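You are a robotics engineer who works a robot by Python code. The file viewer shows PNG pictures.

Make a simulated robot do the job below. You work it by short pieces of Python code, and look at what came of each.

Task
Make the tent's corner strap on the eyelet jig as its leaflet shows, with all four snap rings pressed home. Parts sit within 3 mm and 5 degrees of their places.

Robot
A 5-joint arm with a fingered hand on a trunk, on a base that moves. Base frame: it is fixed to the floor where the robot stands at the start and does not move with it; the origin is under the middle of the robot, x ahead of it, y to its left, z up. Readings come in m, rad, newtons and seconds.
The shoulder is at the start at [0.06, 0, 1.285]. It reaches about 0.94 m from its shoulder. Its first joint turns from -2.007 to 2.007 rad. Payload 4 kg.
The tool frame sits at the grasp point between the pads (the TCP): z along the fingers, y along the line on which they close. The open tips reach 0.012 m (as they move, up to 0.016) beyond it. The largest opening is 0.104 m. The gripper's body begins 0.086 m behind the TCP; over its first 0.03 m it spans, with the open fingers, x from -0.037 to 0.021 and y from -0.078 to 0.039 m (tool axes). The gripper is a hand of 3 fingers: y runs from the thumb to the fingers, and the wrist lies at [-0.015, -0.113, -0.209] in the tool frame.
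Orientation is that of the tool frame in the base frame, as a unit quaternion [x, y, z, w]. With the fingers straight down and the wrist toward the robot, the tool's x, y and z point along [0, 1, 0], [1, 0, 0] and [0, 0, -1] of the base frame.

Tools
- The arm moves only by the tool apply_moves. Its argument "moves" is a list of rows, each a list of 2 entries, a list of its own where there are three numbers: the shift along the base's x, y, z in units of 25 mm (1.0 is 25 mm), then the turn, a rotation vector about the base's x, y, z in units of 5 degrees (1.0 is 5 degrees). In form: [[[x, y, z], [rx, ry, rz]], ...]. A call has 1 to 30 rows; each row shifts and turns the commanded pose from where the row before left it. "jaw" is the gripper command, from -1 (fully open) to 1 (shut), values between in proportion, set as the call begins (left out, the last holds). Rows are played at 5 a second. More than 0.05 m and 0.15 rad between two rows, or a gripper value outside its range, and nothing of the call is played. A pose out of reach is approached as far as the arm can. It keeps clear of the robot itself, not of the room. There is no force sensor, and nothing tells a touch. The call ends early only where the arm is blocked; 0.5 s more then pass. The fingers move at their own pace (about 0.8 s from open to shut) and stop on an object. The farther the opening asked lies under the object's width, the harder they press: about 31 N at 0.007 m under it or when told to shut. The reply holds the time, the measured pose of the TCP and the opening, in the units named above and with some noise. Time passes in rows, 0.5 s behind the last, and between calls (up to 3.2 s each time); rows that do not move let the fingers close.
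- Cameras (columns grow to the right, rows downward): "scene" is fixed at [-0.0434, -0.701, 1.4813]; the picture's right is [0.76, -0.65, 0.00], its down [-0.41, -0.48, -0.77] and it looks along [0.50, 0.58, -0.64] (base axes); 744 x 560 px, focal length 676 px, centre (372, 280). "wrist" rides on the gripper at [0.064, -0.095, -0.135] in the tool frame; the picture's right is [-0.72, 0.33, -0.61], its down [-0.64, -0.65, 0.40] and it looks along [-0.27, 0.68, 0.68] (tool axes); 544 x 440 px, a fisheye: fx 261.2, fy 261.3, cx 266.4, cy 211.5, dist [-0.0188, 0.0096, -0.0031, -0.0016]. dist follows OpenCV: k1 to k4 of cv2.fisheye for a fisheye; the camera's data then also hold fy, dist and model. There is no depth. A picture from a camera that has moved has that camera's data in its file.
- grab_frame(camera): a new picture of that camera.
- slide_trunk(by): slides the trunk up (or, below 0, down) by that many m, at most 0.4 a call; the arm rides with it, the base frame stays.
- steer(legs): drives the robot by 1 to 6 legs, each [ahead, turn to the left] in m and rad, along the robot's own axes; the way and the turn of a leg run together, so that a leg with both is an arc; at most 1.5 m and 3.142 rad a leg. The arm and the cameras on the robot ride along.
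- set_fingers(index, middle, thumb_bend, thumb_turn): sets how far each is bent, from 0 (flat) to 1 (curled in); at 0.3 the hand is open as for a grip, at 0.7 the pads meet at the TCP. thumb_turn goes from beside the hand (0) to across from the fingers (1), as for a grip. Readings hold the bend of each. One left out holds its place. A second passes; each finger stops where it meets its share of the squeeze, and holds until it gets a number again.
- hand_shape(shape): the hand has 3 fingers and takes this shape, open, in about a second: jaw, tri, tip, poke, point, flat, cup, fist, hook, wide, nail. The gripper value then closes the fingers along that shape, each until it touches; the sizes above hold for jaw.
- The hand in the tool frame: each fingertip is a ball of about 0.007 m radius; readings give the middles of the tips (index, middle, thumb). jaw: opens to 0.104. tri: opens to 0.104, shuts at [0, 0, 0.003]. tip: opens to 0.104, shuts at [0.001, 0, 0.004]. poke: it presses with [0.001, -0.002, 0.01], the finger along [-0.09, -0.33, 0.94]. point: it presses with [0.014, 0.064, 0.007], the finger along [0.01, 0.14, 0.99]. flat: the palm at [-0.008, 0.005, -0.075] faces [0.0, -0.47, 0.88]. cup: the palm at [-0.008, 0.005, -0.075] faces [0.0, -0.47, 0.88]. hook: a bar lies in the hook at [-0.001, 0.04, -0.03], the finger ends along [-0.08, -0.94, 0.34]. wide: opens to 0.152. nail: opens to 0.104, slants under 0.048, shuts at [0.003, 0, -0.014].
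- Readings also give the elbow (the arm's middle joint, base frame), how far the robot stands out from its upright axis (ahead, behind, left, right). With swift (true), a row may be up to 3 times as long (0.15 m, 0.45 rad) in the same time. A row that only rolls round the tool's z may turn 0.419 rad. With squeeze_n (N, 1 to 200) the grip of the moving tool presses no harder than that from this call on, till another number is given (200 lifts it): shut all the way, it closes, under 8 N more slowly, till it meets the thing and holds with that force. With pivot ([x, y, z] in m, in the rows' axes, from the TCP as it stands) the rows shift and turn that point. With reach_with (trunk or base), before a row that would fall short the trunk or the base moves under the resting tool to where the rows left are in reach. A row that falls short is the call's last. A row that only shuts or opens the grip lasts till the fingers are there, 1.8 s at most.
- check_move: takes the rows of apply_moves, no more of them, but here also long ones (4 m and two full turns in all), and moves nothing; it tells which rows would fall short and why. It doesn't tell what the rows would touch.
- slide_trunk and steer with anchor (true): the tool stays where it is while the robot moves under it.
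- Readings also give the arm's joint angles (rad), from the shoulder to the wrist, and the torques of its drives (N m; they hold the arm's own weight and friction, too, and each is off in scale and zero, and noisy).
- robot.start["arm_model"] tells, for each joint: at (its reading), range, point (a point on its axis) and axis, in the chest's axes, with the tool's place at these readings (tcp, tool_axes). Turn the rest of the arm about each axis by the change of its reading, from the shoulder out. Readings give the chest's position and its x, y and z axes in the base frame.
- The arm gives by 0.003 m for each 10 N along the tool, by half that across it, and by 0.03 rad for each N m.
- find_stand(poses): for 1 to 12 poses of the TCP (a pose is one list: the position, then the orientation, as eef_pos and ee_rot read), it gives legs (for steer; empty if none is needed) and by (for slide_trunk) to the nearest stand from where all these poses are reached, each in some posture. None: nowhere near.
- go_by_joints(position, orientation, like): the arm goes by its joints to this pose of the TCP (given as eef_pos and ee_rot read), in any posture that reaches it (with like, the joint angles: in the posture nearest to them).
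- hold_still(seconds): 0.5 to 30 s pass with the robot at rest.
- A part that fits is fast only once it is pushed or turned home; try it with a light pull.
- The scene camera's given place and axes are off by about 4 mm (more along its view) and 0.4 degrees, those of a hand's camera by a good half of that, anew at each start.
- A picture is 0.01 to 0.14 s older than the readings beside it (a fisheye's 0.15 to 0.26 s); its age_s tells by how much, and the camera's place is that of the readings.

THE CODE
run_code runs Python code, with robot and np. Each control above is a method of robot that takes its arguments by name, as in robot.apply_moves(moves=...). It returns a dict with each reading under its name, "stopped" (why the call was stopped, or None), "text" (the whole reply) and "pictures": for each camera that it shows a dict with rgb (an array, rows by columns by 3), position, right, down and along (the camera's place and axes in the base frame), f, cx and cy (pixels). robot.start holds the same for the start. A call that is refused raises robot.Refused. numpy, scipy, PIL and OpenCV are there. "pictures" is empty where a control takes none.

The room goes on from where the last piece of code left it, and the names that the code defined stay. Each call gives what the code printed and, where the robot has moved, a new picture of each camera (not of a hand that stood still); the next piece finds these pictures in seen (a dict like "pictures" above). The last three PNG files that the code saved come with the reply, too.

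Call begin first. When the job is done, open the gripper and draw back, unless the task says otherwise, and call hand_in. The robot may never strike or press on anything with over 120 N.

Request:
begin()

```text
The code runs in /workdir/runs/start0.
clock: 0.0
eef_pos: [0.282, 0.1907, 0.6158]
ee_rot: [0.408, 0.777, 0.446, 0.175]
opening: 0.1035
shape: jaw
bend: [0.3, 0.3, 0.3, 0.97]
fingertips: [[0.0063, 0.0579, 0.0029], [-0.0117, 0.059, 0.0037], [0.0003, -0.0591, 0.0023]]
joint angles: [-0.644, 2.59, 0.0, 0.918, 0.0, -2.011, 0.093]
joint torques: [-0.04, -6.95, 0.27, 1.28, -0.09, -1.17, 0.06]
elbow: [0.1784, 0.0875, 0.9781]
trunk travel left (down, up): [-0.798, 0.192]
robot x, y, heading: [-0.0025, -0.0008, 0.003]
stands out: [0.331, 0.286, 0.326, 0.326]
chest position: [-0.0003, -0.0011, 1.285]
chest axes: [[1.0, 0.0, 0.0], [0.0, 1.0, -0.0001], [0.0, 0.0001, 1.0]]
at 0 s; pictures: scene, wrist
```

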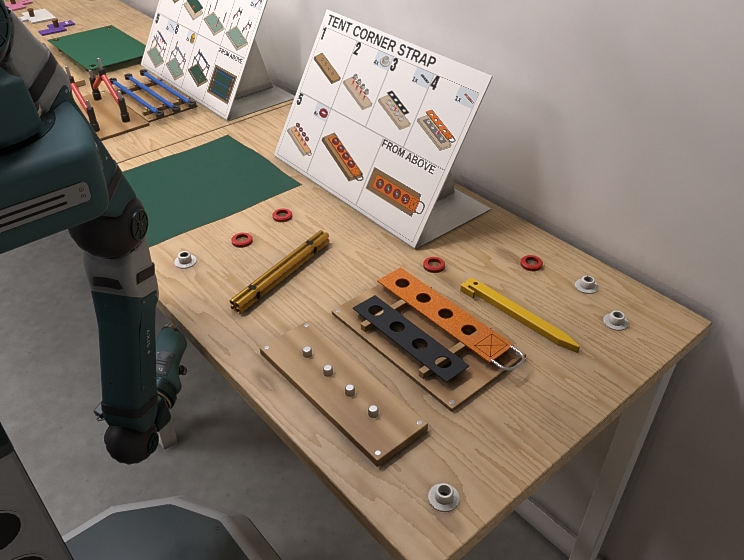

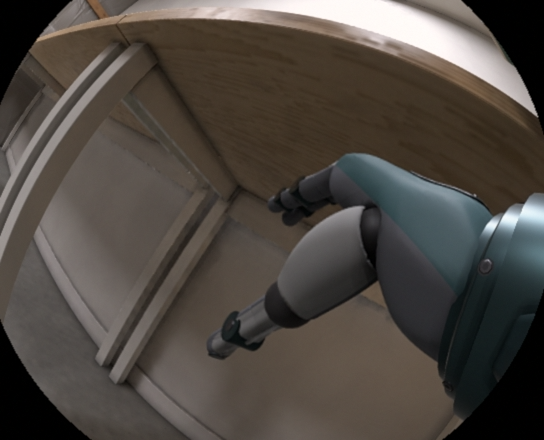

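```python
import cv2, json
from PIL import Image
s=robot.start
print({k:v for k,v in s.items() if k not in('pictures','text')})
for k,p in s['pictures'].items(): print(k,{a:b for a,b in p.items() if a!='rgb'})
im=s['pictures']['scene']['rgb']
def crop(im,x0,y0,x1,y1,sc,name):
    c=Image.fromarray(im[y0:y1,x0:x1]).resize((int((x1-x0)*sc),int((y1-y0)*sc)),Image.LANCZOS); c.save(name)
crop(im,265,0,505,255,4.5,'leaf.png')
crop(im,230,220,650,530,3,'parts.png')
```

```text
{'stopped': None, 'clock': 0.0, 'eef_pos': [0.282, 0.1907, 0.6158], 'ee_rot': [0.408, 0.777, 0.446, 0.175], 'opening': 0.1035, 'shape': 'jaw', 'bend': [0.3, 0.3, 0.3, 0.97], 'fingertips': [[0.0063, 0.0579, 0.0029], [-0.0117, 0.059, 0.0037], [0.0003, -0.0591, 0.0023]], 'joint angles': [-0.644, 2.59, 0.0, 0.918, 0.0, -2.011, 0.093], 'joint torques': [-0.04, -6.95, 0.27, 1.28, -0.09, -1.17, 0.06], 'elbow': [0.1784, 0.0875, 0.9781], 'trunk travel left (down, up)': [-0.798, 0.192], 'robot x, y, heading': [-0.0025, -0.0008, 0.003], 'stands out': [0.331, 0.286, 0.326, 0.326], 'chest position': [-0.0003, -0.0011, 1.285], 'chest axes': [[1.0, 0.0, 0.0], [0.0, 1.0, -0.0001], [0.0, 0.0001, 1.0]], 'arm_model': {'at': [-0.64455, 2.59077, 0.0, 0.91787, 0.0, -2.0101, 0.0918], 'range': [[-1.95477, 1.95477], [-0.31416, 2.70526], [0.0, 0.0], [0.03491, 2.56563], [0.0, 0.0], [-2.00713, 2.00713], [-3.00197, 3.00197]], 'point': [[0.06, -0.0001, -0.0999], [0.06, -0.0001, 0.0001], [0.1026, 0.0319, -0.0867], [0.1765, 0.0875, -0.3087], [0.1718, 0.084, -0.428], [0.1026, 0.032, -0.6531], [0.1584, 0.0739, -0.648]], 'axis': [[0.0, 0.0001, -1.0], [-0.6009, 0.7993, 0.0001], [0.0, 0.0, 0.0], [-0.6009, 0.7993, 0.0001], [0.0, 0.0, 0.0], [-0.6009, 0.7993, 0.0001], [0.7973, 0.5993, 0.0721]], 'slides': [False, False, False, False, False, False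, False], 'tcp': [0.2813, 0.1891, -0.6698], 'tool_axes': [[-0.6036, 0.792, 0.0915], [0.478, 0.2677, 0.8366], [0.6381, 0.5487, -0.5402]]}}
scene {'position': array([-0.0434, -0.701 ,  1.4813]), 'right': array([ 0.7573, -0.6531,  0.    ]), 'down': array([-0.415 , -0.4813, -0.7721]), 'along': array([ 0.5042,  0.5847, -0.6355]), 'f': 675.5, 'cx': 372.0, 'cy': 280.0, 'age_s': 0.023}
wrist {'position': array([0.1108, 0.138 , 0.6161]), 'right': array([ 0.1977, -0.8185,  0.5394]), 'down': array([ 0.3332, -0.4614, -0.8223]), 'along': array([0.9219, 0.3423, 0.1814]), 'f': 261.2, 'cx': 266.4, 'cy': 211.5, 'fy': 261.3, 'dist': array([-0.0188,  0.0096, -0.0031, -0.0016]), 'model': 'fisheye', 'age_s': 0.191}
at 0 s; pictures: leaf.png, parts.png
```

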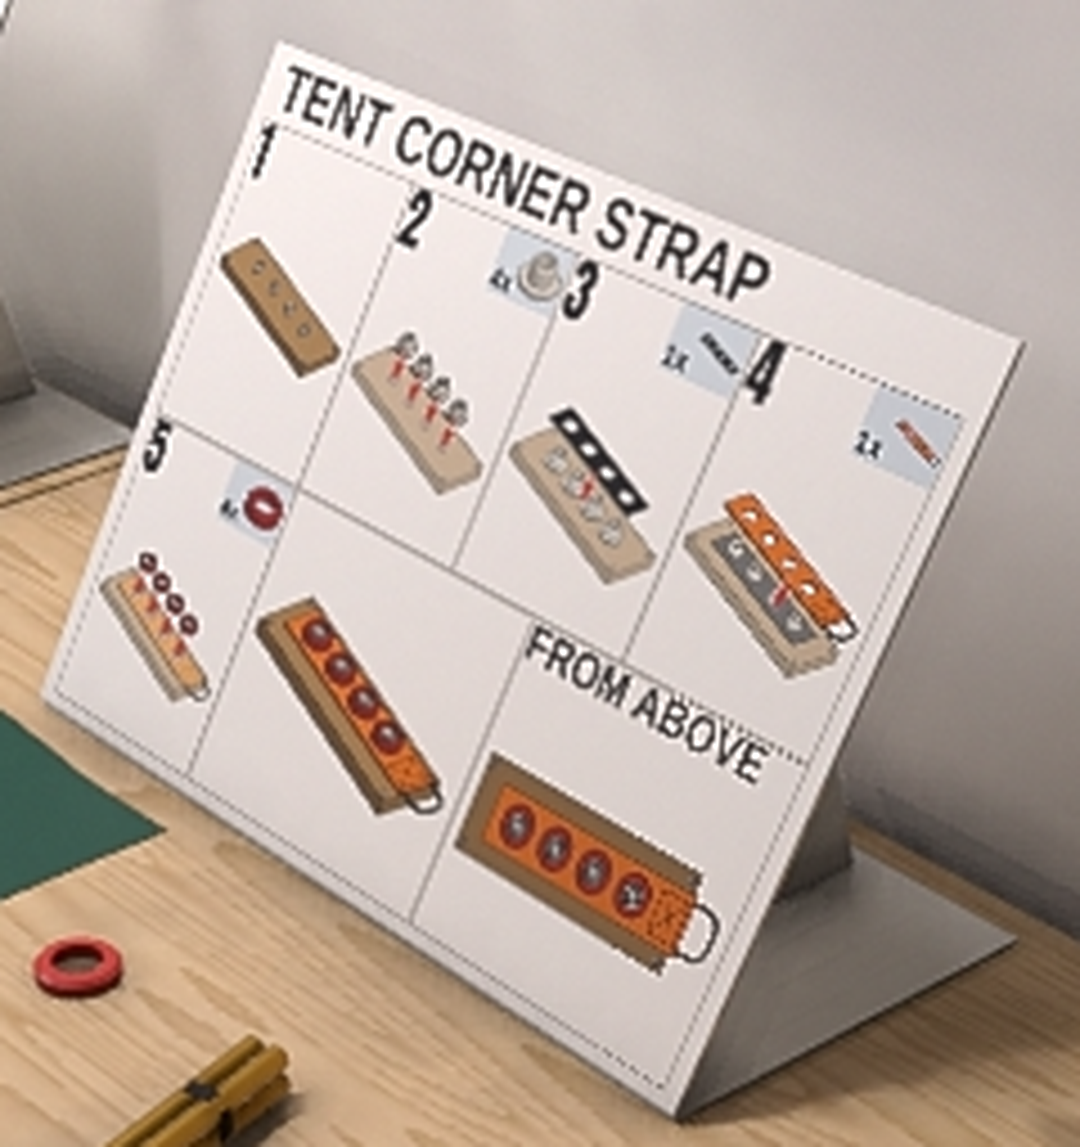

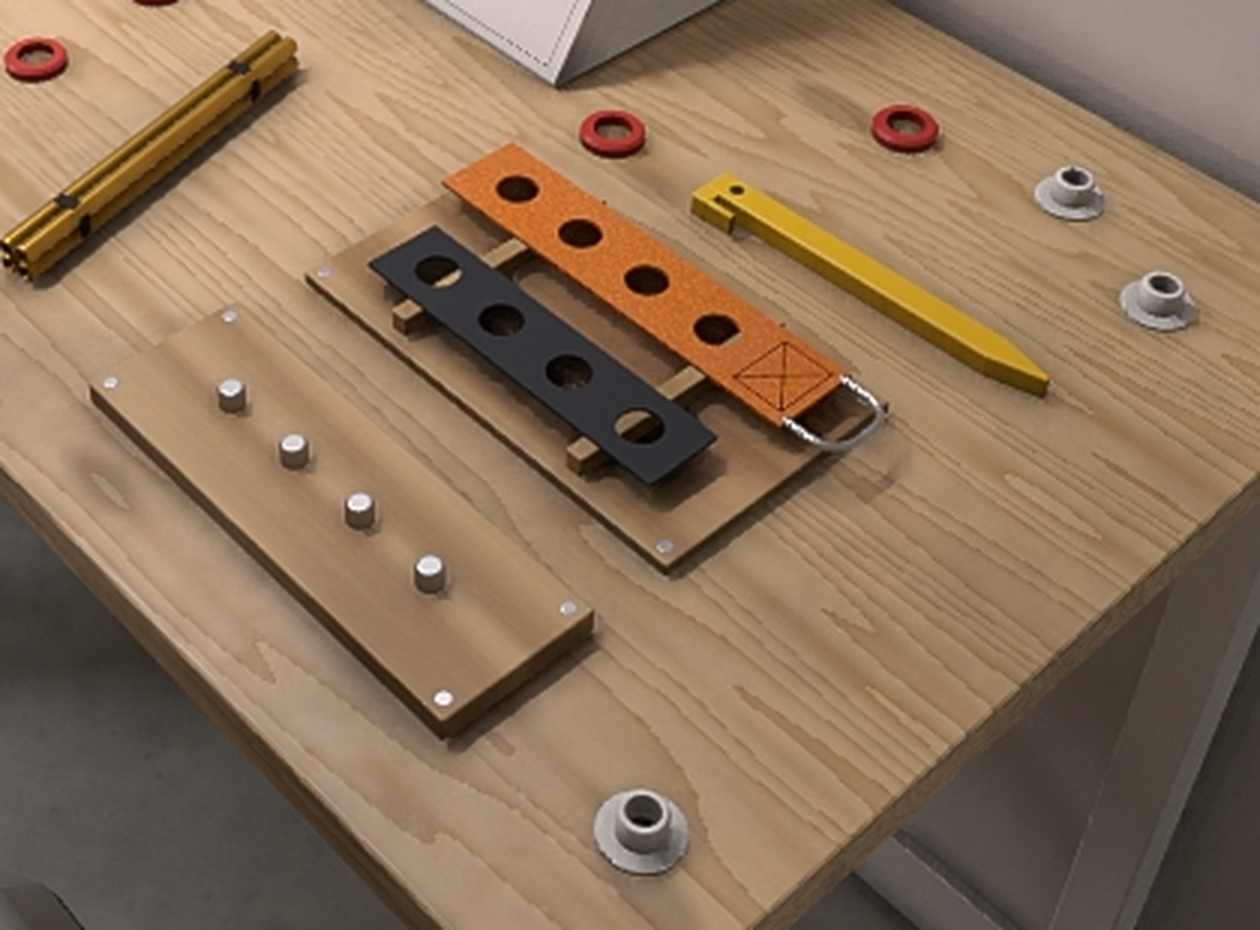

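```python
from scipy.spatial.transform import Rotation as Rot
from scipy.optimize import least_squares
np.set_printoptions(precision=4,suppress=True,linewidth=150)
def ray(c,u,v):
    if 'dist' in c and c.get('model')=='fisheye':
        K=np.array([[c['f'],0,c['cx']],[0,c['fy'],c['cy']],[0,0,1]])
        x=(u-c['cx'])/c['f'];y=(v-c['cy'])/c['fy'];td=np.hypot(x,y);k=c['dist'];t=td
        for i in range(20): t=td/(1+k[0]*t**2+k[1]*t**4+k[2]*t**6+k[3]*t**8)
        s=np.sin(t)/max(td,1e-9); d=np.array([x*s,y*s,np.cos(t)])
    else:
        d=np.array([(u-c['cx'])/c['f'],(v-c['cy'])/c['f'],1]);d/=np.linalg.norm(d)
    return d[0]*c['right']+d[1]*c['down']+d[2]*c['along']
def proj(c,P):
    P=np.asarray(P,float);d=P-c['position'];x=d@c['right'];y=d@c['down'];z=d@c['along']
    if c.get('model')=='fisheye':
        r=np.hypot(x,y);t=np.arctan2(r,z);k=c['dist'];td=t*(1+k[0]*t**2+k[1]*t**4+k[2]*t**6+k[3]*t**8)
        return np.stack([c['cx']+c['f']*td*x/np.maximum(r,1e-12),c['cy']+c['fy']*td*y/np.maximum(r,1e-12)],-1)
    return np.stack([c['cx']+c['f']*x/z,c['cy']+c['f']*y/z],-1)
def onz(c,u,v,z):
    d=ray(c,u,v);return c['position']+d*(z-c['position'][2])/d[2]
S0=s['pictures']['scene'];W0=s['pictures']['wrist']
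for z in(0.70,0.75,0.8):
    print(z)
    for n,p in dict(e1=(380,490),e2=(150,250),e3=(450,558),corner=(711,321),pin1=(307,351),pin4=(373,410),ey1=(443,497),ey2=(184,260),ey3=(616,320),ey4=(586,284),r1=(241,240),r2=(282,215),r3=(433,264),r4=(531,262)).items(): print('  ',n,onz(S0,*p,z))
    print('  w',[onz(W0,*p,z) for p in[(120,17),(250,10),(400,45),(500,100)]])
```

```text
0.7
   e1 [ 0.2994 -0.3197  0.7   ]
   e2 [0.3123 0.3656 0.7   ]
   e3 [ 0.3015 -0.4459  0.7   ]
   corner [ 0.9402 -0.4403  0.7   ]
   pin1 [ 0.3793 -0.0502  0.7   ]
   pin4 [ 0.3805 -0.2116  0.7   ]
   ey1 [ 0.355  -0.3814  0.7   ]
   ey2 [0.3465 0.2946 0.7   ]
   ey3 [ 0.8204 -0.3337  0.7   ]
   ey4 [ 0.8619 -0.2433  0.7   ]
   r1 [0.4625 0.2791 0.7   ]
   r2 [0.5737 0.2986 0.7   ]
   r3 [ 0.6939 -0.0211  0.7   ]
   r4 [ 0.8377 -0.1371  0.7   ]
  w [array([0.162 , 0.3386, 0.7   ]), array([0.1618, 0.2143, 0.7   ]), array([0.1632, 0.15  , 0.7   ]), array([0.1652, 0.1097, 0.7   ])]
0.75
   e1 [ 0.2775 -0.3441  0.75  ]
   e2 [0.2896 0.2973 0.75  ]
   e3 [ 0.2795 -0.4623  0.75  ]
   corner [ 0.8773 -0.4569  0.75  ]
   pin1 [ 0.3522 -0.0918  0.75  ]
   pin4 [ 0.3534 -0.243   0.75  ]
   ey1 [ 0.3295 -0.4018  0.75  ]
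   ey2 [0.3215 0.2309 0.75  ]
   ey3 [ 0.7651 -0.3572  0.75  ]
   ey4 [ 0.804  -0.2726  0.75  ]
   r1 [0.4302 0.2164 0.75  ]
   r2 [0.5342 0.2347 0.75  ]
   r3 [ 0.6467 -0.0646  0.75  ]
   r4 [ 0.7814 -0.1732  0.75  ]
  w [array([0.1926, 0.4581, 0.75  ]), array([0.1922, 0.2597, 0.75  ]), array([0.1944, 0.1571, 0.75  ]), array([0.1977, 0.0928, 0.75  ])]
0.8
   e1 [ 0.2555 -0.3685  0.8   ]
   e2 [0.2668 0.229  0.8   ]
   e3 [ 0.2574 -0.4786  0.8   ]
   corner [ 0.8143 -0.4736  0.8   ]
   pin1 [ 0.3252 -0.1335  0.8   ]
   pin4 [ 0.3263 -0.2743  0.8   ]
   ey1 [ 0.304  -0.4223  0.8   ]
   ey2 [0.2966 0.1672 0.8   ]
   ey3 [ 0.7099 -0.3807  0.8   ]
   ey4 [ 0.746  -0.3019  0.8   ]
   r1 [0.3978 0.1537 0.8   ]
   r2 [0.4947 0.1707 0.8   ]
   r3 [ 0.5995 -0.1081  0.8   ]
   r4 [ 0.725  -0.2093  0.8   ]
  w [array([0.2231, 0.5776, 0.8   ]), array([0.2225, 0.3052, 0.8   ]), array([0.2256, 0.1642, 0.8   ]), array([0.2301, 0.0759, 0.8   ])]
at 0 s; pictures: none, as the robot has not moved
```

```python
AM=s['arm_model'];q0=np.array(AM['at']);PT=np.array(AM['point']);AX=np.array(AM['axis']);RNG=np.array(AM['range'])
ACT=[0,1,3,5,6]
def fk_chest(q):
    p=np.array(AM['tcp']);R=Rot.from_matrix(np.array(AM['tool_axes']).T).as_matrix()
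    for i in ACT[::-1]:
        M=Rot.from_rotvec(AX[i]/np.linalg.norm(AX[i])*(q[i]-q0[i])).as_matrix()
        p=PT[i]+M@(p-PT[i]);R=M@R
    return p,R
last=s
def chest(r=None):
    r=r or last
    return np.array(r['chest position']),Rot.from_matrix(np.array(r['chest axes']).T).as_matrix()
def fk(q,r=None):
    c,C=chest(r);p,R=fk_chest(q);return c+C@p,C@R
def pose(r=None):
    r=r or last
    return np.array(r['eef_pos']),Rot.from_quat(r['ee_rot']).as_matrix()
def rows_from(poses,p,R):
    rows=[]
    for (p1,R1) in poses:
        rows.append([list((p1-p)/0.025),list(Rot.from_matrix(R1@R.T).as_rotvec()/np.radians(5))]);p,R=p1,R1
    return rows
def show(r):
    print('t',r['clock'],'stop',r['stopped'],'pos',r['eef_pos'],'rot',r['ee_rot'],'open',r['opening'],'q',r['joint angles'],'tq',r['joint torques'],'chest',r['chest position'])
print(fk(q0),pose())
qa=q0.copy();qb=q0.copy();qb[0]=-1.6;qb[5]=-1.95
path=[fk(qa+(qb-qa)*t) for t in np.linspace(0,1,13)[1:]]
rows=rows_from(path,*fk(q0))
print(robot.check_move(moves=rows)['text'])
last=robot.apply_moves(moves=rows);print(last['text'])
```

```text
(array([0.281 , 0.1879, 0.6152]), array([[-0.6036,  0.478 ,  0.6381],
       [ 0.792 ,  0.2678,  0.5486],
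       [ 0.0914,  0.8365, -0.5402]])) (array([0.282 , 0.1907, 0.6158]), array([[-0.6057,  0.4781,  0.6361],
       [ 0.7903,  0.269 ,  0.5504],
       [ 0.092 ,  0.8361, -0.5408]]))
would fall short: row 12 (row 12: the arm would meet the robot's body; short by 0.004 m and 0.017 rad; no clear posture reaches the last pose from here; with reach_with the robot looks for a place from which the rows are in reach)
fingertips at the last pose, as now bent (base frame): [[0.03, 0.325, 0.646], [0.047, 0.327, 0.645], [0.03, 0.255, 0.553]]
clock: 2.9
eef_pos: [0.0389, 0.2886, 0.6001]
ee_rot: [0.015, 0.89, 0.453, -0.042]
opening: 0.1035
shape: jaw
bend: [0.3, 0.3, 0.3, 0.97]
fingertips: [[0.0063, 0.0579, 0.0029], [-0.0117, 0.059, 0.0037], [0.0003, -0.0591, 0.0023]]
joint angles: [-1.581, 2.606, 0.0, 0.892, 0.0, -1.944, 0.089]
joint torques: [-0.36, -7.06, 0.44, 1.05, -0.14, -1.22, 0.12]
elbow: [0.0591, 0.1431, 0.9768]
out of reach, approached as far as the arm can: row 12 (row 12: the arm would meet the robot's body; short by 0.007 m and 0.017 rad)
joints allow a turn about the tool's z of: [0.0, 0.0]
trunk travel left (down, up): [-0.798, 0.192]
robot x, y, heading: [-0.0025, -0.0008, 0.003]
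stands out: [0.286, 0.286, 0.336, 0.326]
chest position: [-0.0002, -0.0011, 1.285]
chest axes: [[1.0, 0.0, -0.0001], [0.0, 1.0, 0.0], [0.0001, 0.0, 1.0]]
at 3 s; pictures: scene, wrist
```

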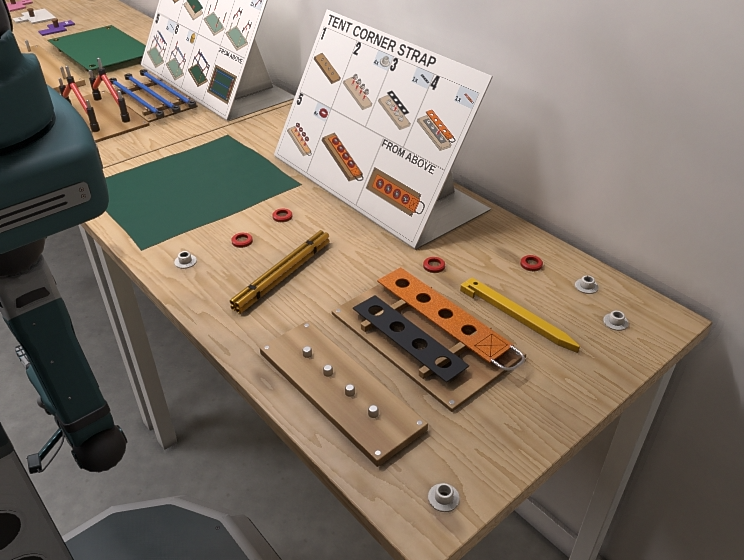

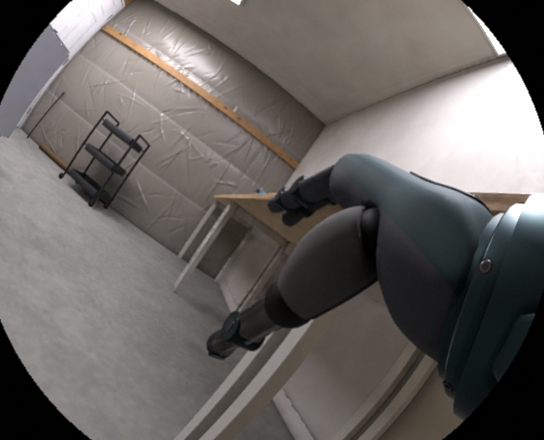

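```python
def Rdown(yaw): return Rot.from_euler('z',yaw).as_matrix()@np.array([[0,1,0],[1,0,0],[0,0,-1.]])
def full(x):
    q=np.zeros(7);q[ACT]=x;return q
def ik(p,R,qi=None,w=0.05,r=None):
    qi=np.array([0,0.8,0,2.0,0,-0.3,0]) if qi is None else np.array(qi)
    def f(x):
        a,B=fk(full(x),r);return np.r_[a-p,w*Rot.from_matrix(B@R.T).as_rotvec()]
    lo,hi=RNG[ACT,0],RNG[ACT,1]
    o=least_squares(f,np.clip(qi[ACT],lo+1e-3,hi-1e-3),bounds=(lo,hi));e=f(o.x)
    return full(o.x),np.linalg.norm(e[:3]),np.linalg.norm(e[3:])/w
qb,e1,e2=ik(np.array([0.05,0.45,1.05]),Rdown(np.pi/2));print(qb,e1,e2)
qa=np.array(last['joint angles'])
qm=np.array([qb[0],2.0,0,1.4,0,-1.6,0])
qs=[qa+(qm-qa)*t for t in np.linspace(0,1,11)[1:]]+[qm+(qb-qm)*t for t in np.linspace(0,1,20)[1:]]
path=[fk(q) for q in qs]
for p,R in path[::3]: print(p)
rows=rows_from(path,*pose())
print(max(np.linalg.norm(r[0]) for r in rows)*.025,max(np.linalg.norm(r[1]) for r in rows)*.0873)
print(robot.check_move(moves=rows)['text'])
```

```text
[-1.5598  0.4335  0.      2.344   0.     -0.2817 -0.009 ] 2.0387765956302643e-05 0.006504338945244593
[0.0394 0.3081 0.6012]
[0.0422 0.367  0.615 ]
[0.0457 0.4177 0.6382]
[0.0497 0.4587 0.6696]
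[0.0504 0.5166 0.7193]
[0.0508 0.5522 0.7797]
[0.051  0.5645 0.8461]
[0.051  0.5538 0.9137]
[0.0507 0.5216 0.9776]
[0.0502 0.4706 1.0337]
0.026383213959452645 0.0366358635697021
every row is in reach
fingertips at the last pose, as now bent (base frame): [[0.045, 0.508, 1.048], [0.062, 0.509, 1.047], [0.051, 0.391, 1.05]]
at 3 s; pictures: scene, wrist
```

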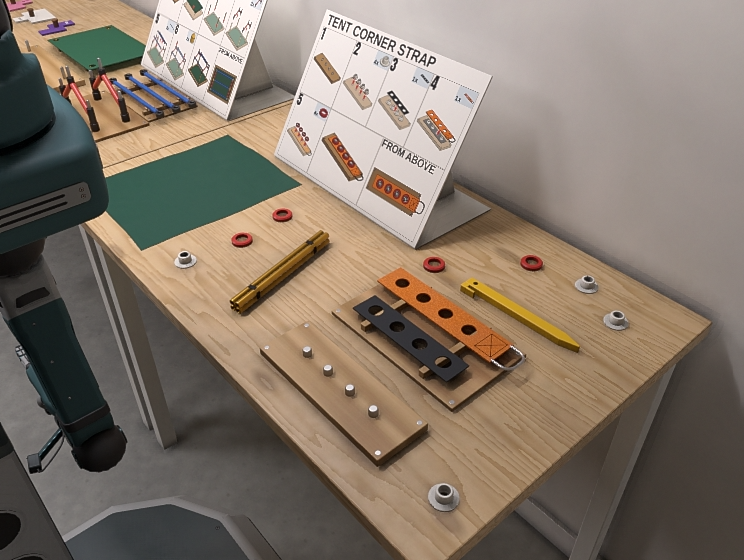

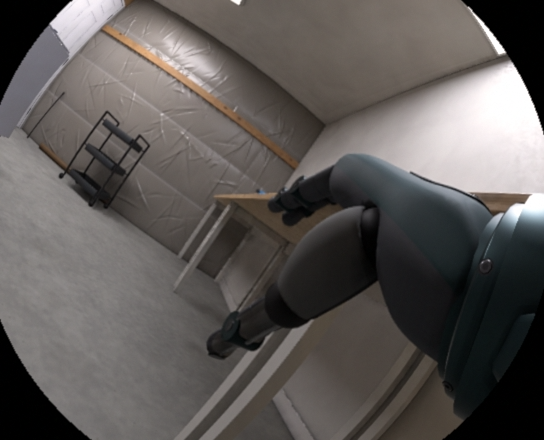

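```python
last=robot.apply_moves(moves=rows);print(last['text'])
```

```text
clock: 9.3
eef_pos: [0.0508, 0.4505, 1.0512]
ee_rot: [0.004, 1.0, -0.002, 0.002]
opening: 0.1038
shape: jaw
bend: [0.3, 0.3, 0.3, 0.97]
fingertips: [[0.0063, 0.0579, 0.0029], [-0.0117, 0.059, 0.0037], [0.0003, -0.0591, 0.0023]]
joint angles: [-1.559, 0.426, 0.0, 2.347, 0.0, -0.274, -0.005]
joint torques: [0.0, -12.19, 0.39, -3.16, -0.14, -0.68, 0.04]
elbow: [0.0613, 0.1725, 1.5797]
joints allow a turn about the tool's z of: [0.0, 0.0]
trunk travel left (down, up): [-0.798, 0.192]
robot x, y, heading: [-0.0025, -0.0008, 0.003]
stands out: [0.286, 0.286, 0.526, 0.326]
chest position: [0.0002, 0.0016, 1.2856]
chest axes: [[1.0, 0.0, 0.0001], [0.0, 1.0, -0.0008], [-0.0001, 0.0008, 1.0]]
at 9 s; pictures: scene, wrist
```

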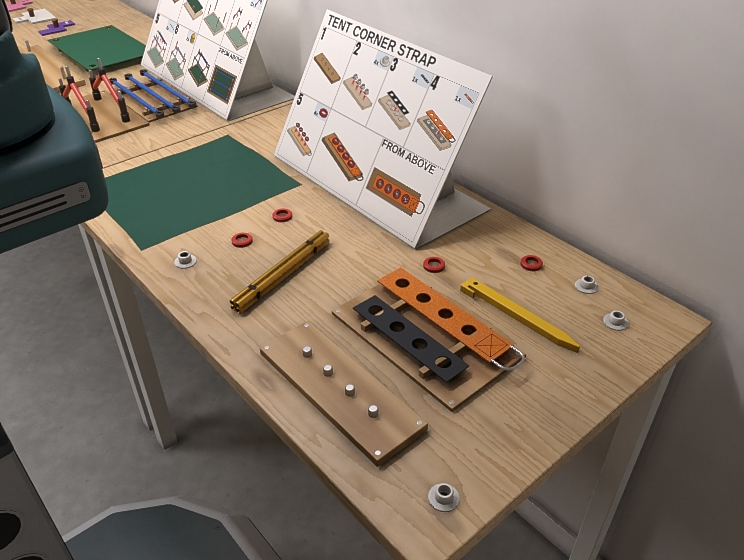

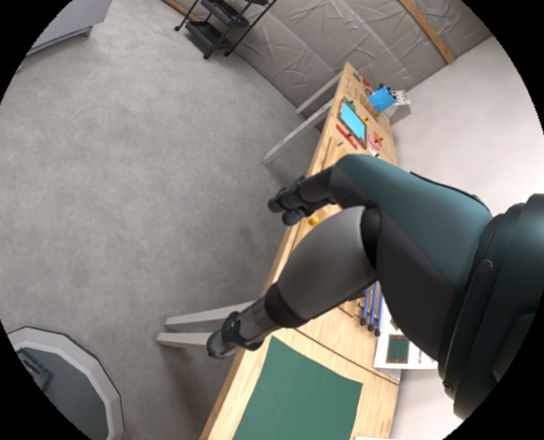

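```python
def grab(cam,n=1):
    global last
    ims=[];cs=[]
    for i in range(n):
        r=robot.grab_frame(camera=cam);c=r['pictures'][cam];ims.append(c['rgb'].astype(float));cs.append(c)
    c=dict(cs[-1]);c['rgb']=np.clip(np.mean(ims,0)+.5,0,255).astype(np.uint8);c['fl']=np.mean(ims,0)
    for k in('position','right','down','along'): c[k]=np.mean([a[k] for a in cs],0)
    c['sd']=np.std([a['position'] for a in cs],0)
    c['r']={k:v for k,v in r.items() if k!='pictures'}
    return c
SC0=grab('scene',8);print(SC0['r'])
cmd=list(path[-1])
def play(poses,**kw):
    global last,cmd
    for i in range(0,len(poses),30):
        ch=poses[i:i+30]
        last=robot.apply_moves(moves=rows_from(ch,*cmd),**kw)
        cmd=list(ch[-1])
        if last['stopped'] or 'out of reach' in last['text']:
            print('!!!',last['text']);cmd=list(pose());return False
    return True
def goq(qb,step=0.03,**kw):
    qa,_,_=ik(*cmd,qi=last['joint angles'])
    pts=[fk(qa+(qb-qa)*t) for t in np.linspace(0,1,21)]
    L=sum(np.linalg.norm(pts[i+1][0]-pts[i][0]) for i in range(20));A=sum(Rot.from_matrix(pts[i+1][1]@pts[i][1].T).magnitude() for i in range(20))
    n=int(max(L/step,A/0.09))+1
    return play([fk(qa+(qb-qa)*t) for t in np.linspace(0,1,n+1)[1:]],**kw)
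qb=np.array(last['joint angles']);qb[0]=0.1
goq(qb);show(last)
V=[grab('wrist',3)];print(V[-1]['sd'])
```

```text
{'stopped': None, 'text': 'taken', 'taken': ''}
t 14.8 stop None pos [0.5089, -0.0277, 1.0526] rot [0.74, 0.672, -0.003, -0.004] open 0.1038 q [0.098, 0.424, 0.0, 2.342, 0.0, -0.26, 0.0] tq [0.17, -12.27, 0.4, -3.31, -0.1, -0.85, 0.03] chest [-0.0004, 0.0015, 1.2852]
[0. 0. 0.]
at 15 s; pictures: scene, wrist
```

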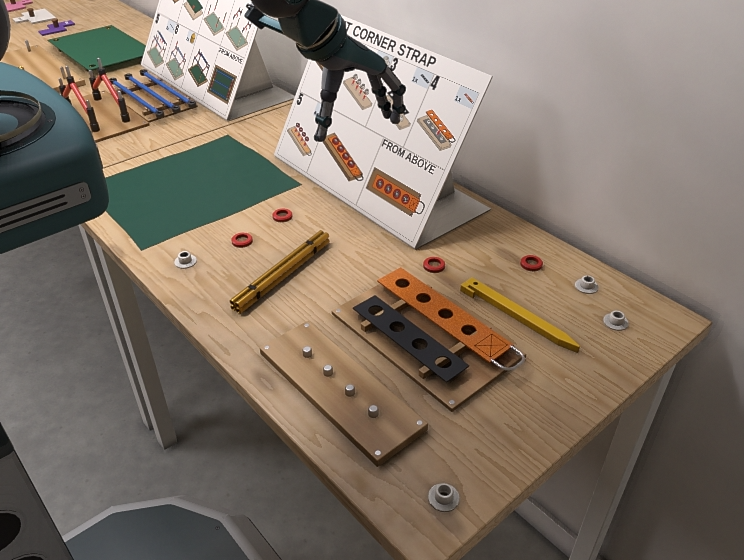

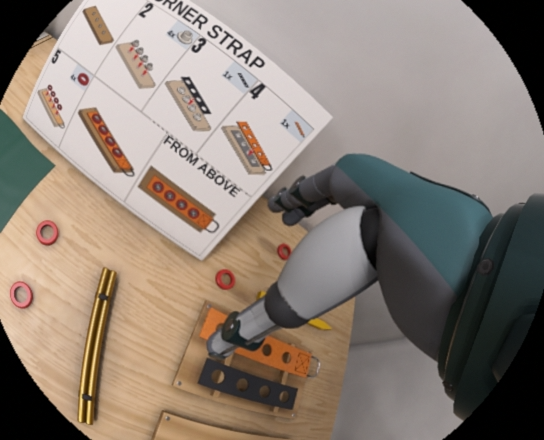

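```python
def virt(c,P,up,half,n=900,name=None,key='rgb'):
    # pinhole view at P
    a=np.array(P)-c['position'];D=np.linalg.norm(a);a/=D;r=np.cross(a,up);r/=np.linalg.norm(r);d=np.cross(a,r)
    g=np.linspace(-half,half,n);X,Y=np.meshgrid(g,g)
    Q=np.array(P)+X[...,None]*r+Y[...,None]*d
    uv=proj(c,Q).astype(np.float32);o=cv2.remap(c[key].astype(np.float32),uv[...,0],uv[...,1],cv2.INTER_CUBIC);o=np.clip(o,0,255).astype(np.uint8)
    if name: Image.fromarray(o).save(name)
    return o
def tri(obs):
    A=np.zeros((3,3));b=np.zeros(3)
    for c,u,v in obs:
        d=ray(c,u,v);M=np.eye(3)-np.outer(d,d);A+=M;b+=M@c['position']
    P=np.linalg.solve(A,b);return P,[proj(c,P)-[u,v] for c,u,v in obs]
W=V[0]
print(tri([(SC0,241.5,239.5),(W,21,294)]),tri([(SC0,282,214.5),(W,47,232)]),tri([(SC0,433.5,264),(W,225,279)]),tri([(SC0,416,247),(W,202,260)]),tri([(SC0,492,76),(W,332,117)]),sep='\n')
virt(W,[0.6,0.06,0.96],[0,0,1],0.2,1100,'leaf.png')
print(np.abs(W['fl']-robot.grab_frame(camera='wrist')['pictures']['wrist']['rgb']).mean())
for i in range(5):
    r=robot.hold_still(seconds=0.5);show(r)
```

```text
(array([0.3992, 0.1511, 0.8017]), [array([0.8587, 0.0426]), array([-0.8564,  0.3519])])
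(array([0.4954, 0.1685, 0.8022]), [array([ 0.8812, -0.1432]), array([-0.9125,  0.4524])])
(array([ 0.5985, -0.1124,  0.8047]), [array([ 1.0402, -0.7695]), array([-0.9074,  0.8022])])
(array([ 0.6064, -0.0616,  0.8058]), [array([ 0.4977, -0.3816]), array([-0.4563,  0.4241])])
(array([ 0.7536, -0.0609,  1.0644]), [array([ 0.3783, -1.6405]), array([-1.0302,  1.3884])])
8.61248282456922
t 15.3 stop None pos [0.5094, -0.0294, 1.0534] rot [0.741, 0.671, -0.004, -0.004] open 0.1038 q [0.099, 0.424, 0.0, 2.34, 0.0, -0.26, 0.0] tq [0.06, -12.51, 0.3, -3.54, -0.07, -0.77, 0.0] chest [-0.0004, 0.0015, 1.2852]
t 15.8 stop None pos [0.5094, -0.0294, 1.0534] rot [0.741, 0.672, -0.004, -0.004] open 0.1038 q [0.099, 0.424, 0.0, 2.34, 0.0, -0.26, 0.0] tq [0.0, -12.43, 0.31, -3.58, -0.1, -0.73, 0.07] chest [-0.0005, 0.0014, 1.2852]
t 16.3 stop None pos [0.5094, -0.0294, 1.0534] rot [0.741, 0.672, -0.004, -0.004] open 0.1038 q [0.099, 0.424, 0.0, 2.34, 0.0, -0.26, 0.0] tq [0.03, -12.64, 0.28, -3.55, -0.07, -0.71, 0.05] chest [-0.0005, 0.0014, 1.2852]
t 16.8 stop None pos [0.5094, -0.0294, 1.0534] rot [0.741, 0.672, -0.004, -0.004] open 0.1038 q [0.099, 0.424, 0.0, 2.34, 0.0, -0.26, 0.0] tq [-0.23, -12.72, 0.33, -3.56, -0.08, -0.8, 0.06] chest [-0.0005, 0.0014, 1.2852]
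t 17.4 stop None pos [0.5094, -0.0294, 1.0534] rot [0.741, 0.672, -0.004, -0.004] open 0.1038 q [0.099, 0.424, 0.0, 2.342, 0.0, -0.26, 0.0] tq [0.1, -12.34, 0.37, -3.65, -0.16, -0.75, 0.07] chest [-0.0005, 0.0014, 1.2852]
at 17 s; pictures: scene, wrist, leaf.png
```

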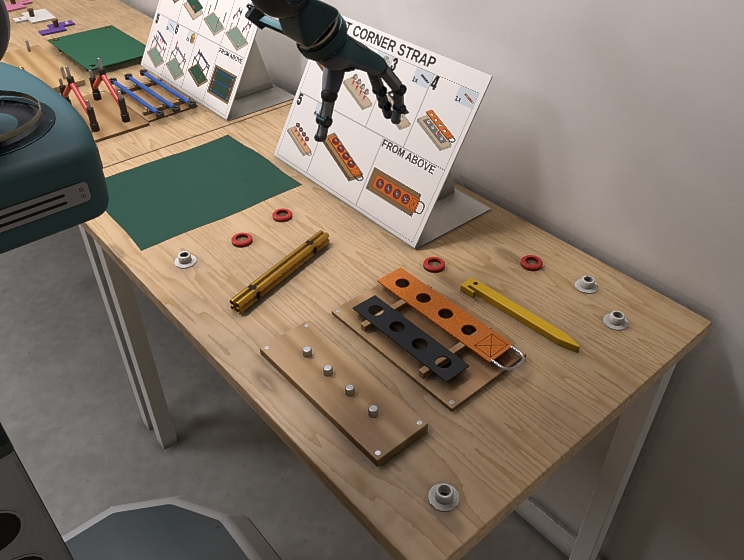

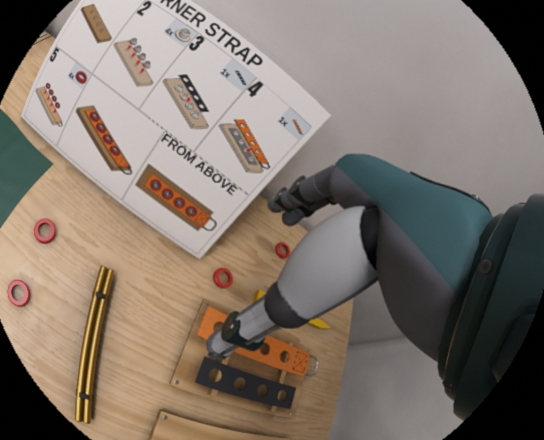

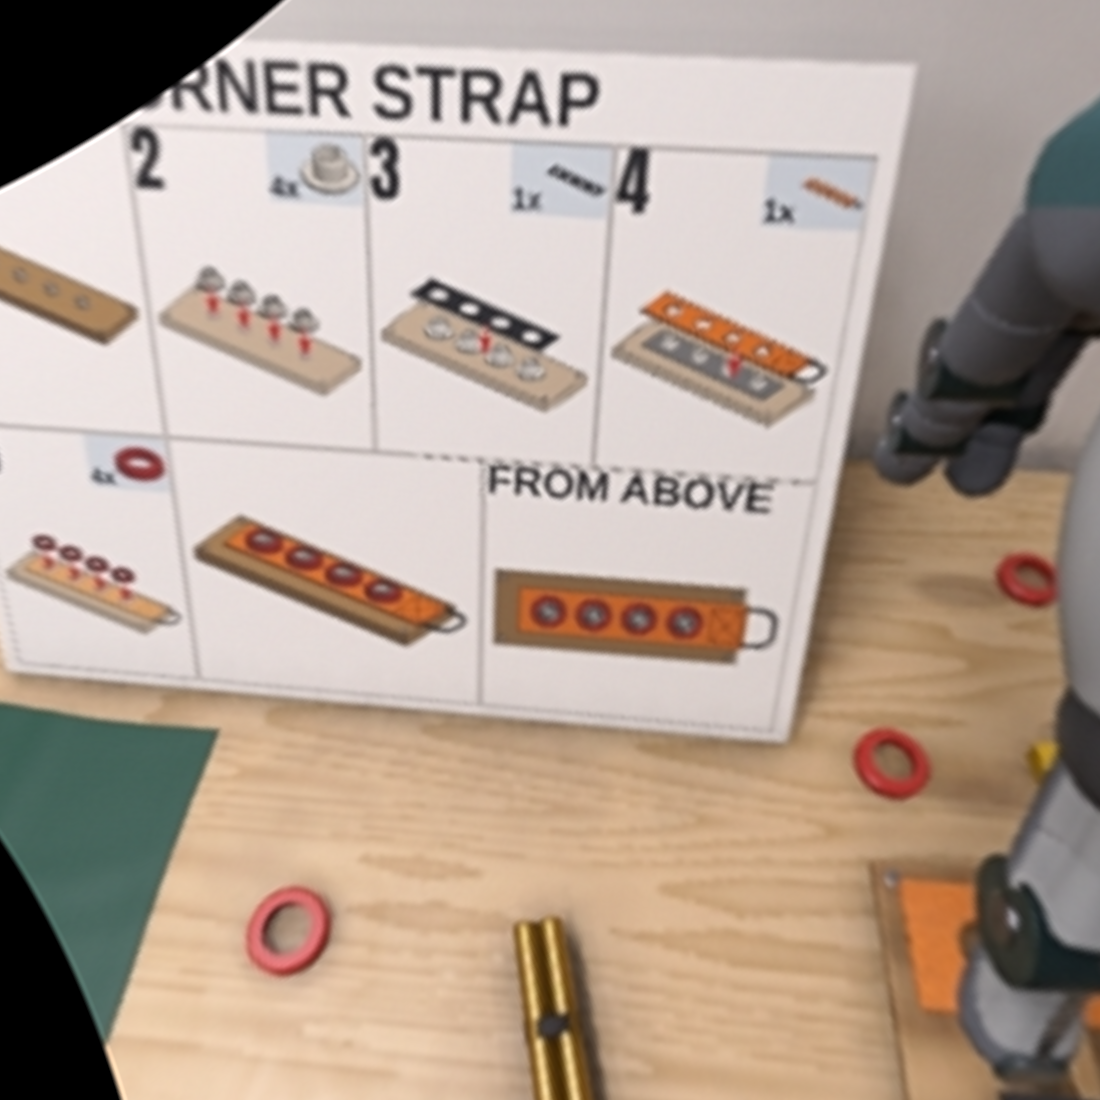

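```python
def J1pos():
    c,C=chest();return c+C@PT[0]
def down_at(p):
    j=J1pos();d=np.array(p[:2])-j[:2];rr=np.linalg.norm(d)
    yaw=np.arctan2(d[1],d[0])-np.arcsin(0.015/rr)
    return np.array(p,float),Rdown(yaw)
def settle(t=0.5):
    global last
    last=robot.hold_still(seconds=t);return last
def goto(p,step=0.025,**kw):
    a=cmd[0];p=np.array(p,float);pb,Rb=down_at(p)
    n=int(max(np.linalg.norm(p-a)/step,Rot.from_matrix(Rb@cmd[1].T).magnitude()/0.08))+1
    return play([down_at(a+(p-a)*t) for t in np.linspace(0,1,n+1)[1:]],**kw)
def view(n=3):
    settle(0.7);c=grab('wrist',n);c['r']={k:v for k,v in last.items() if k!='pictures'};return c
def top(c,x0,x1,y0,y1,z,res=0.0004,name=None,grid=None):
    # picture: up = +x, left = +y
    xs=np.arange(x1,x0,-res);ys=np.arange(y1,y0,-res);X,Y=np.meshgrid(xs,ys,indexing='ij')
    uv=proj(c,np.stack([X,Y,np.full_like(X,z)],-1)).astype(np.float32)
    o=cv2.remap(c.get('fl',c['rgb']).astype(np.float32),uv[...,0],uv[...,1],cv2.INTER_CUBIC);o=np.clip(o,0,255).astype(np.uint8).copy()
    if grid:
        for x in np.arange(np.ceil(x0/grid)*grid,x1,grid):
            i=int(round((x1-x)/res));cv2.line(o,(0,i),(12,i),(0,255,255),1);cv2.putText(o,'%.3f'%x,(14,i+4),0,0.4,(0,0,255),1)
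        for y in np.arange(np.ceil(y0/grid)*grid,y1,grid):
            i=int(round((y1-y)/res));cv2.line(o,(i,0),(i,12),(0,255,255),1);cv2.putText(o,'%.3f'%y,(i-20,24),0,0.4,(0,0,255),1)
    if name: Image.fromarray(o).save(name)
    return o
goto([0.40,-0.30,0.98]);V=[view()];show(last)
top(SC0,0.24,0.58,-0.45,-0.05,0.82,0.0004,'a.png',0.05);top(V[0],0.24,0.58,-0.45,-0.05,0.82,0.0004,'b.png',0.05)
```

```text
t 21.1 stop None pos [0.4015, -0.3016, 0.9827] rot [0.919, 0.395, 0.0, -0.001] open 0.1038 q [0.756, 0.649, 0.0, 2.293, 0.0, -0.443, 0.002] tq [0.01, -14.47, 0.18, -2.27, -0.14, -0.72, 0.08] chest [-0.0005, 0.0012, 1.2852]
at 21 s; pictures: scene, wrist, a.png, b.png
```

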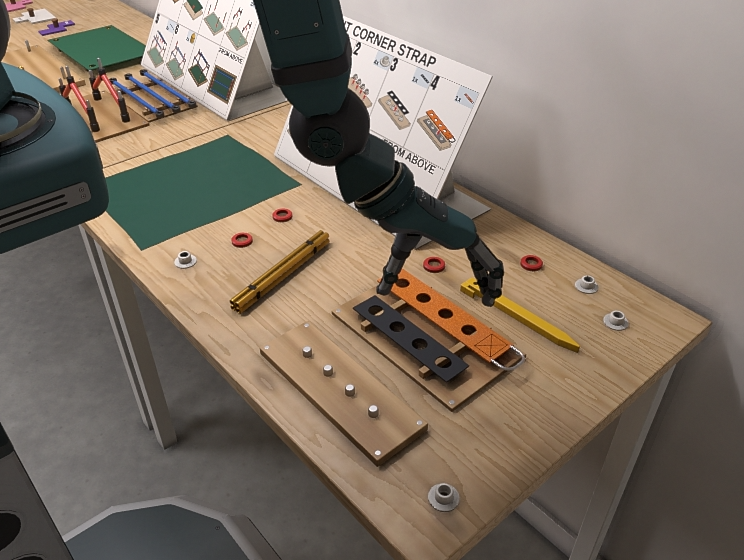

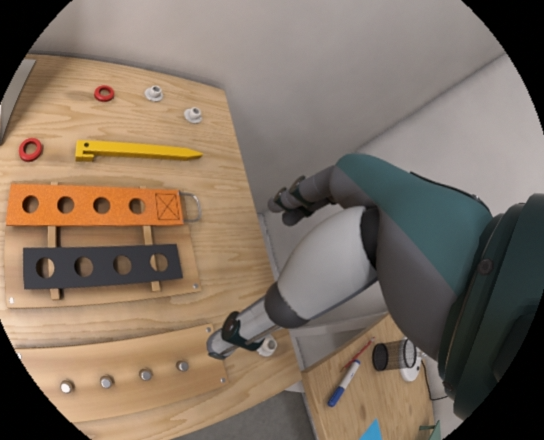

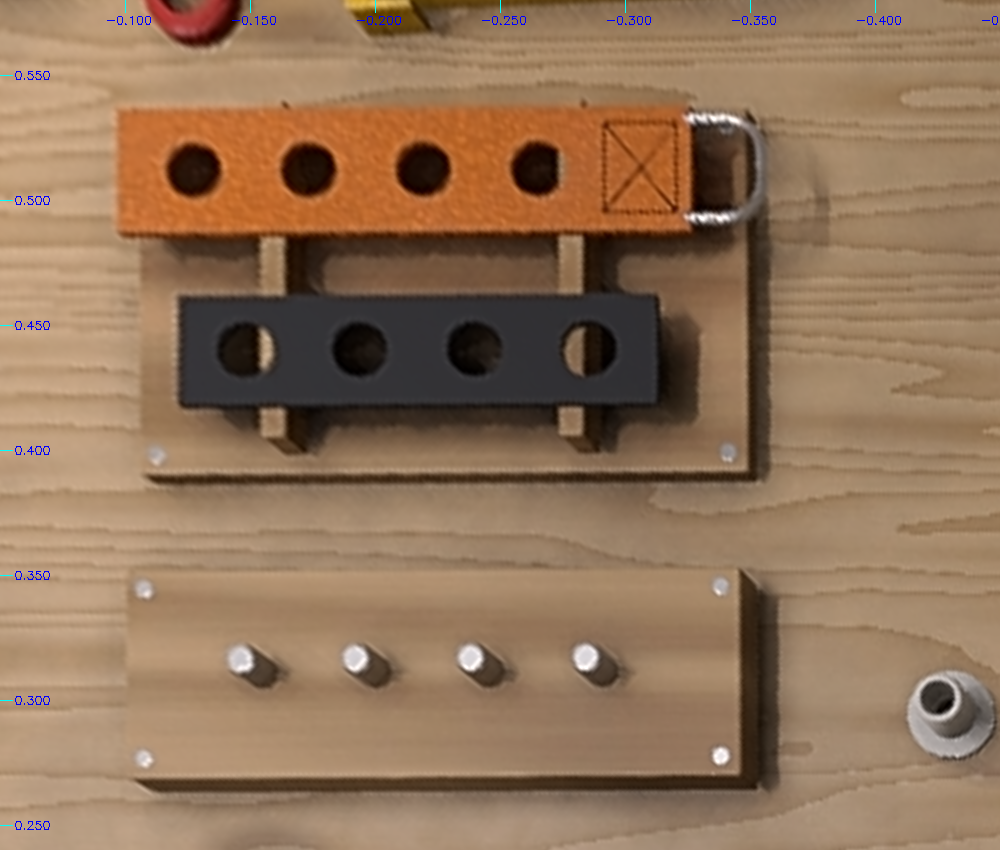

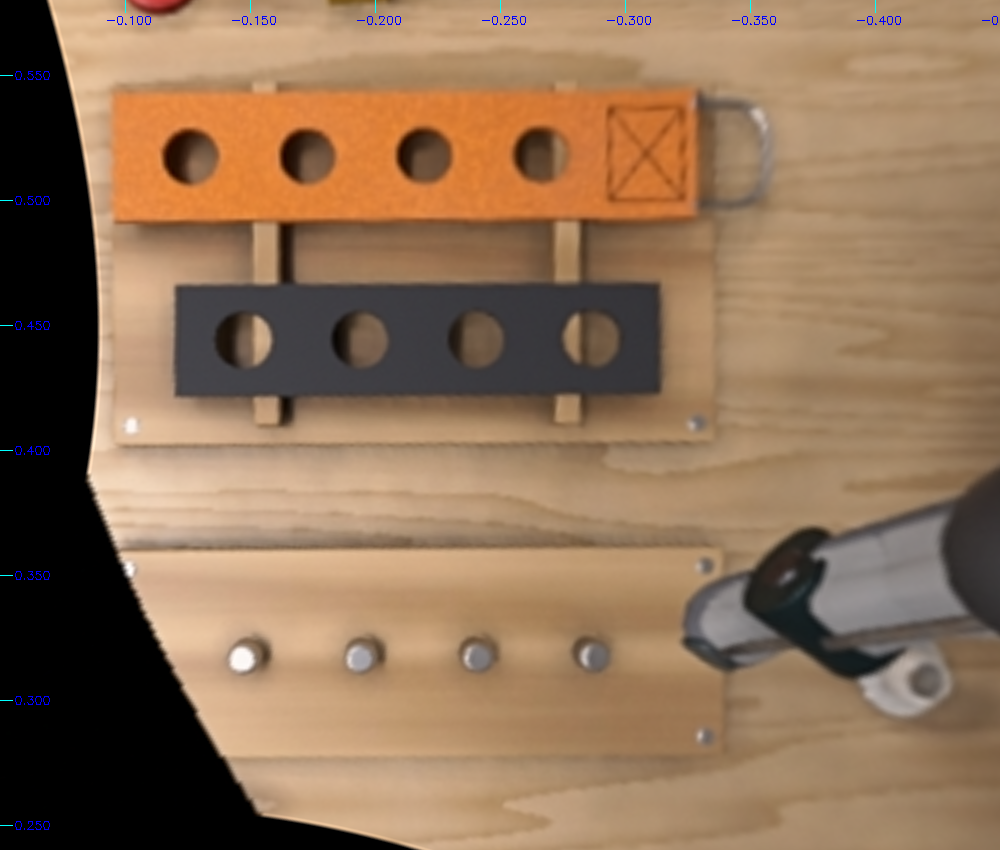

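```python
W=V[0]
for z in(0.7,0.8): print([onz(W,*p,z) for p in[(303,375),(318,438),(385,315),(430,438)]])
print([onz(SC0,*p,0) for p in[(165,447),(560,555),(600,545)]])
goto([0.40,-0.12,1.05]);show(last)
qb=np.array(last['joint angles']);qb[0]=1.7
goq(qb);show(last)
```

```text
[array([ 0.1838, -0.5724,  0.7   ]), array([ 0.0079, -0.5632,  0.7   ]), array([ 0.1928, -1.0067,  0.7   ]), array([-0.5634, -1.2215,  0.7   ])]
[array([ 0.2299, -0.4814,  0.8   ]), array([ 0.0959, -0.4744,  0.8   ]), array([ 0.2367, -0.8123,  0.8   ]), array([-0.3393, -0.9759,  0.8   ])]
[array([0.2605, 0.4925, 0.    ]), array([ 0.8081, -0.3782,  0.    ]), array([ 0.899 , -0.4241,  0.    ])]
!!! clock: 22.9
eef_pos: [0.4016, -0.1676, 1.0334]
ee_rot: [0.859, 0.512, -0.002, -0.004]
opening: 0.1038
shape: jaw
bend: [0.3, 0.3, 0.3, 0.97]
fingertips: [[0.0063, 0.0579, 0.0029], [-0.0117, 0.059, 0.0037], [0.0003, -0.0591, 0.0023]]
joint angles: [0.496, 0.393, 0.0, 2.559, 0.0, -0.447, 0.002]
joint torques: [-0.57, -11.36, 0.28, -2.19, -0.1, -0.85, 0.07]
elbow: [0.2032, -0.078, 1.5873]
out of reach, approached as far as the arm can: row 7 (row 7: joint 3 at its end (1 is at the shoulder); short by 0.024 m and 0.052 rad)
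joints allow a turn about the tool's z of: [0.0, 0.0]
trunk travel left (down, up): [-0.798, 0.192]
robot x, y, heading: [-0.0025, -0.0008, 0.003]
stands out: [0.468, 0.286, 0.326, 0.326]
chest position: [-0.0005, 0.0014, 1.2852]
chest axes: [[1.0, 0.0, 0.0], [0.0, 1.0, -0.0001], [0.0, 0.0001, 1.0]]
t 22.9 stop None pos [0.4016, -0.1676, 1.0334] rot [0.859, 0.512, -0.002, -0.004] open 0.1038 q [0.496, 0.393, 0.0, 2.559, 0.0, -0.447, 0.002] tq [-0.57, -11.36, 0.28, -2.19, -0.1, -0.85, 0.07] chest [-0.0005, 0.0014, 1.2852]
!!! clock: 25.2
eef_pos: [0.2113, -0.3475, 1.0347]
ee_rot: [0.983, 0.185, -0.002, -0.005]
opening: 0.1038
shape: jaw
bend: [0.3, 0.3, 0.3, 0.97]
fingertips: [[0.0063, 0.0579, 0.0029], [-0.0117, 0.059, 0.0037], [0.0003, -0.0591, 0.0023]]
joint angles: [1.199, 0.386, 0.0, 2.562, 0.0, -0.44, -0.002]
joint torques: [0.6, -11.05, 0.55, -2.19, -0.08, -0.66, 0.07]
elbow: [0.1181, -0.1502, 1.5872]
out of reach, approached as far as the arm can: row 10 (row 10: joint 3 at its end (1 is at the shoulder); short by 0.019 m and 0.052 rad)
joints allow a turn about the tool's z of: [0.0, 0.0]
trunk travel left (down, up): [-0.798, 0.192]
robot x, y, heading: [-0.0025, -0.0008, 0.003]
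stands out: [0.286, 0.286, 0.326, 0.425]
chest position: [-0.0002, 0.0013, 1.2851]
chest axes: [[1.0, 0.0, -0.0002], [0.0, 1.0, 0.0], [0.0002, 0.0, 1.0]]
t 25.2 stop None pos [0.2113, -0.3475, 1.0347] rot [0.983, 0.185, -0.002, -0.005] open 0.1038 q [1.199, 0.386, 0.0, 2.562, 0.0, -0.44, -0.002] tq [0.6, -11.05, 0.55, -2.19, -0.08, -0.66, 0.07] chest [-0.0002, 0.0013, 1.2851]
at 25 s; pictures: scene, wrist
```

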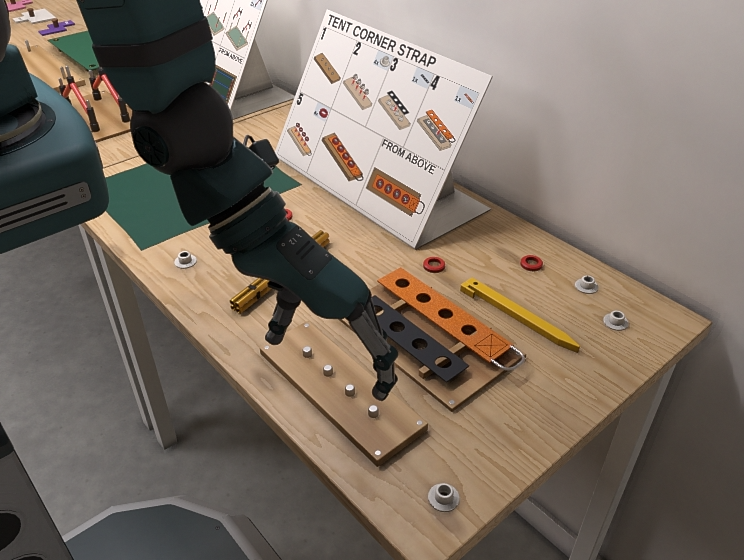

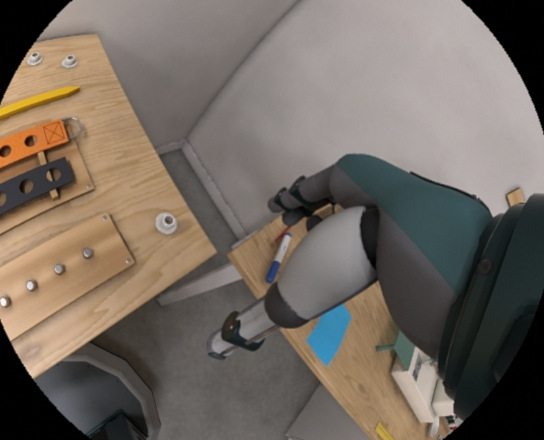

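```python
W2=view();V.append(W2)
print(tri([(V[0],303,374),(W2,228,255)]))
print(tri([(V[0],333,403),(W2,270,280)]))
P,_=tri([(V[0],303,374),(W2,228,255)])
print([onz(W2,*p,P[2]) for p in[(228,255),(290,340),(360,438)]])
print([onz(W2,*p,0) for p in[(158,302),(287,435),(320,385),(185,142)]])
print([onz(W2,*p,0.797) for p in[(215,252),(35,378),(97,34)]])
crop(W2['rgb'],100,200,460,440,3,'a.png')
```

```text
(array([ 0.2032, -0.5376,  0.7381]), [array([-0.2668,  0.2492]), array([ 0.1854, -0.3382])])
(array([ 0.111 , -0.5762,  0.7585]), [array([-0.4997,  0.4686]), array([ 0.3403, -0.6234])])
[array([ 0.2028, -0.5368,  0.7381]), array([-0.029 , -0.5401,  0.7381]), array([-0.4543, -0.5115,  0.7381])]
[array([ 0.1561, -0.5714,  0.    ]), array([-0.9017, -0.6138,  0.    ]), array([-0.8904, -1.0206,  0.    ]), array([ 0.8582, -1.2158,  0.    ])]
[array([ 0.2246, -0.4772,  0.797 ]), array([ 0.2202, -0.1248,  0.797 ]), array([ 0.8227, -0.4777,  0.797 ])]
at 26 s; pictures: scene, wrist, a.png
```

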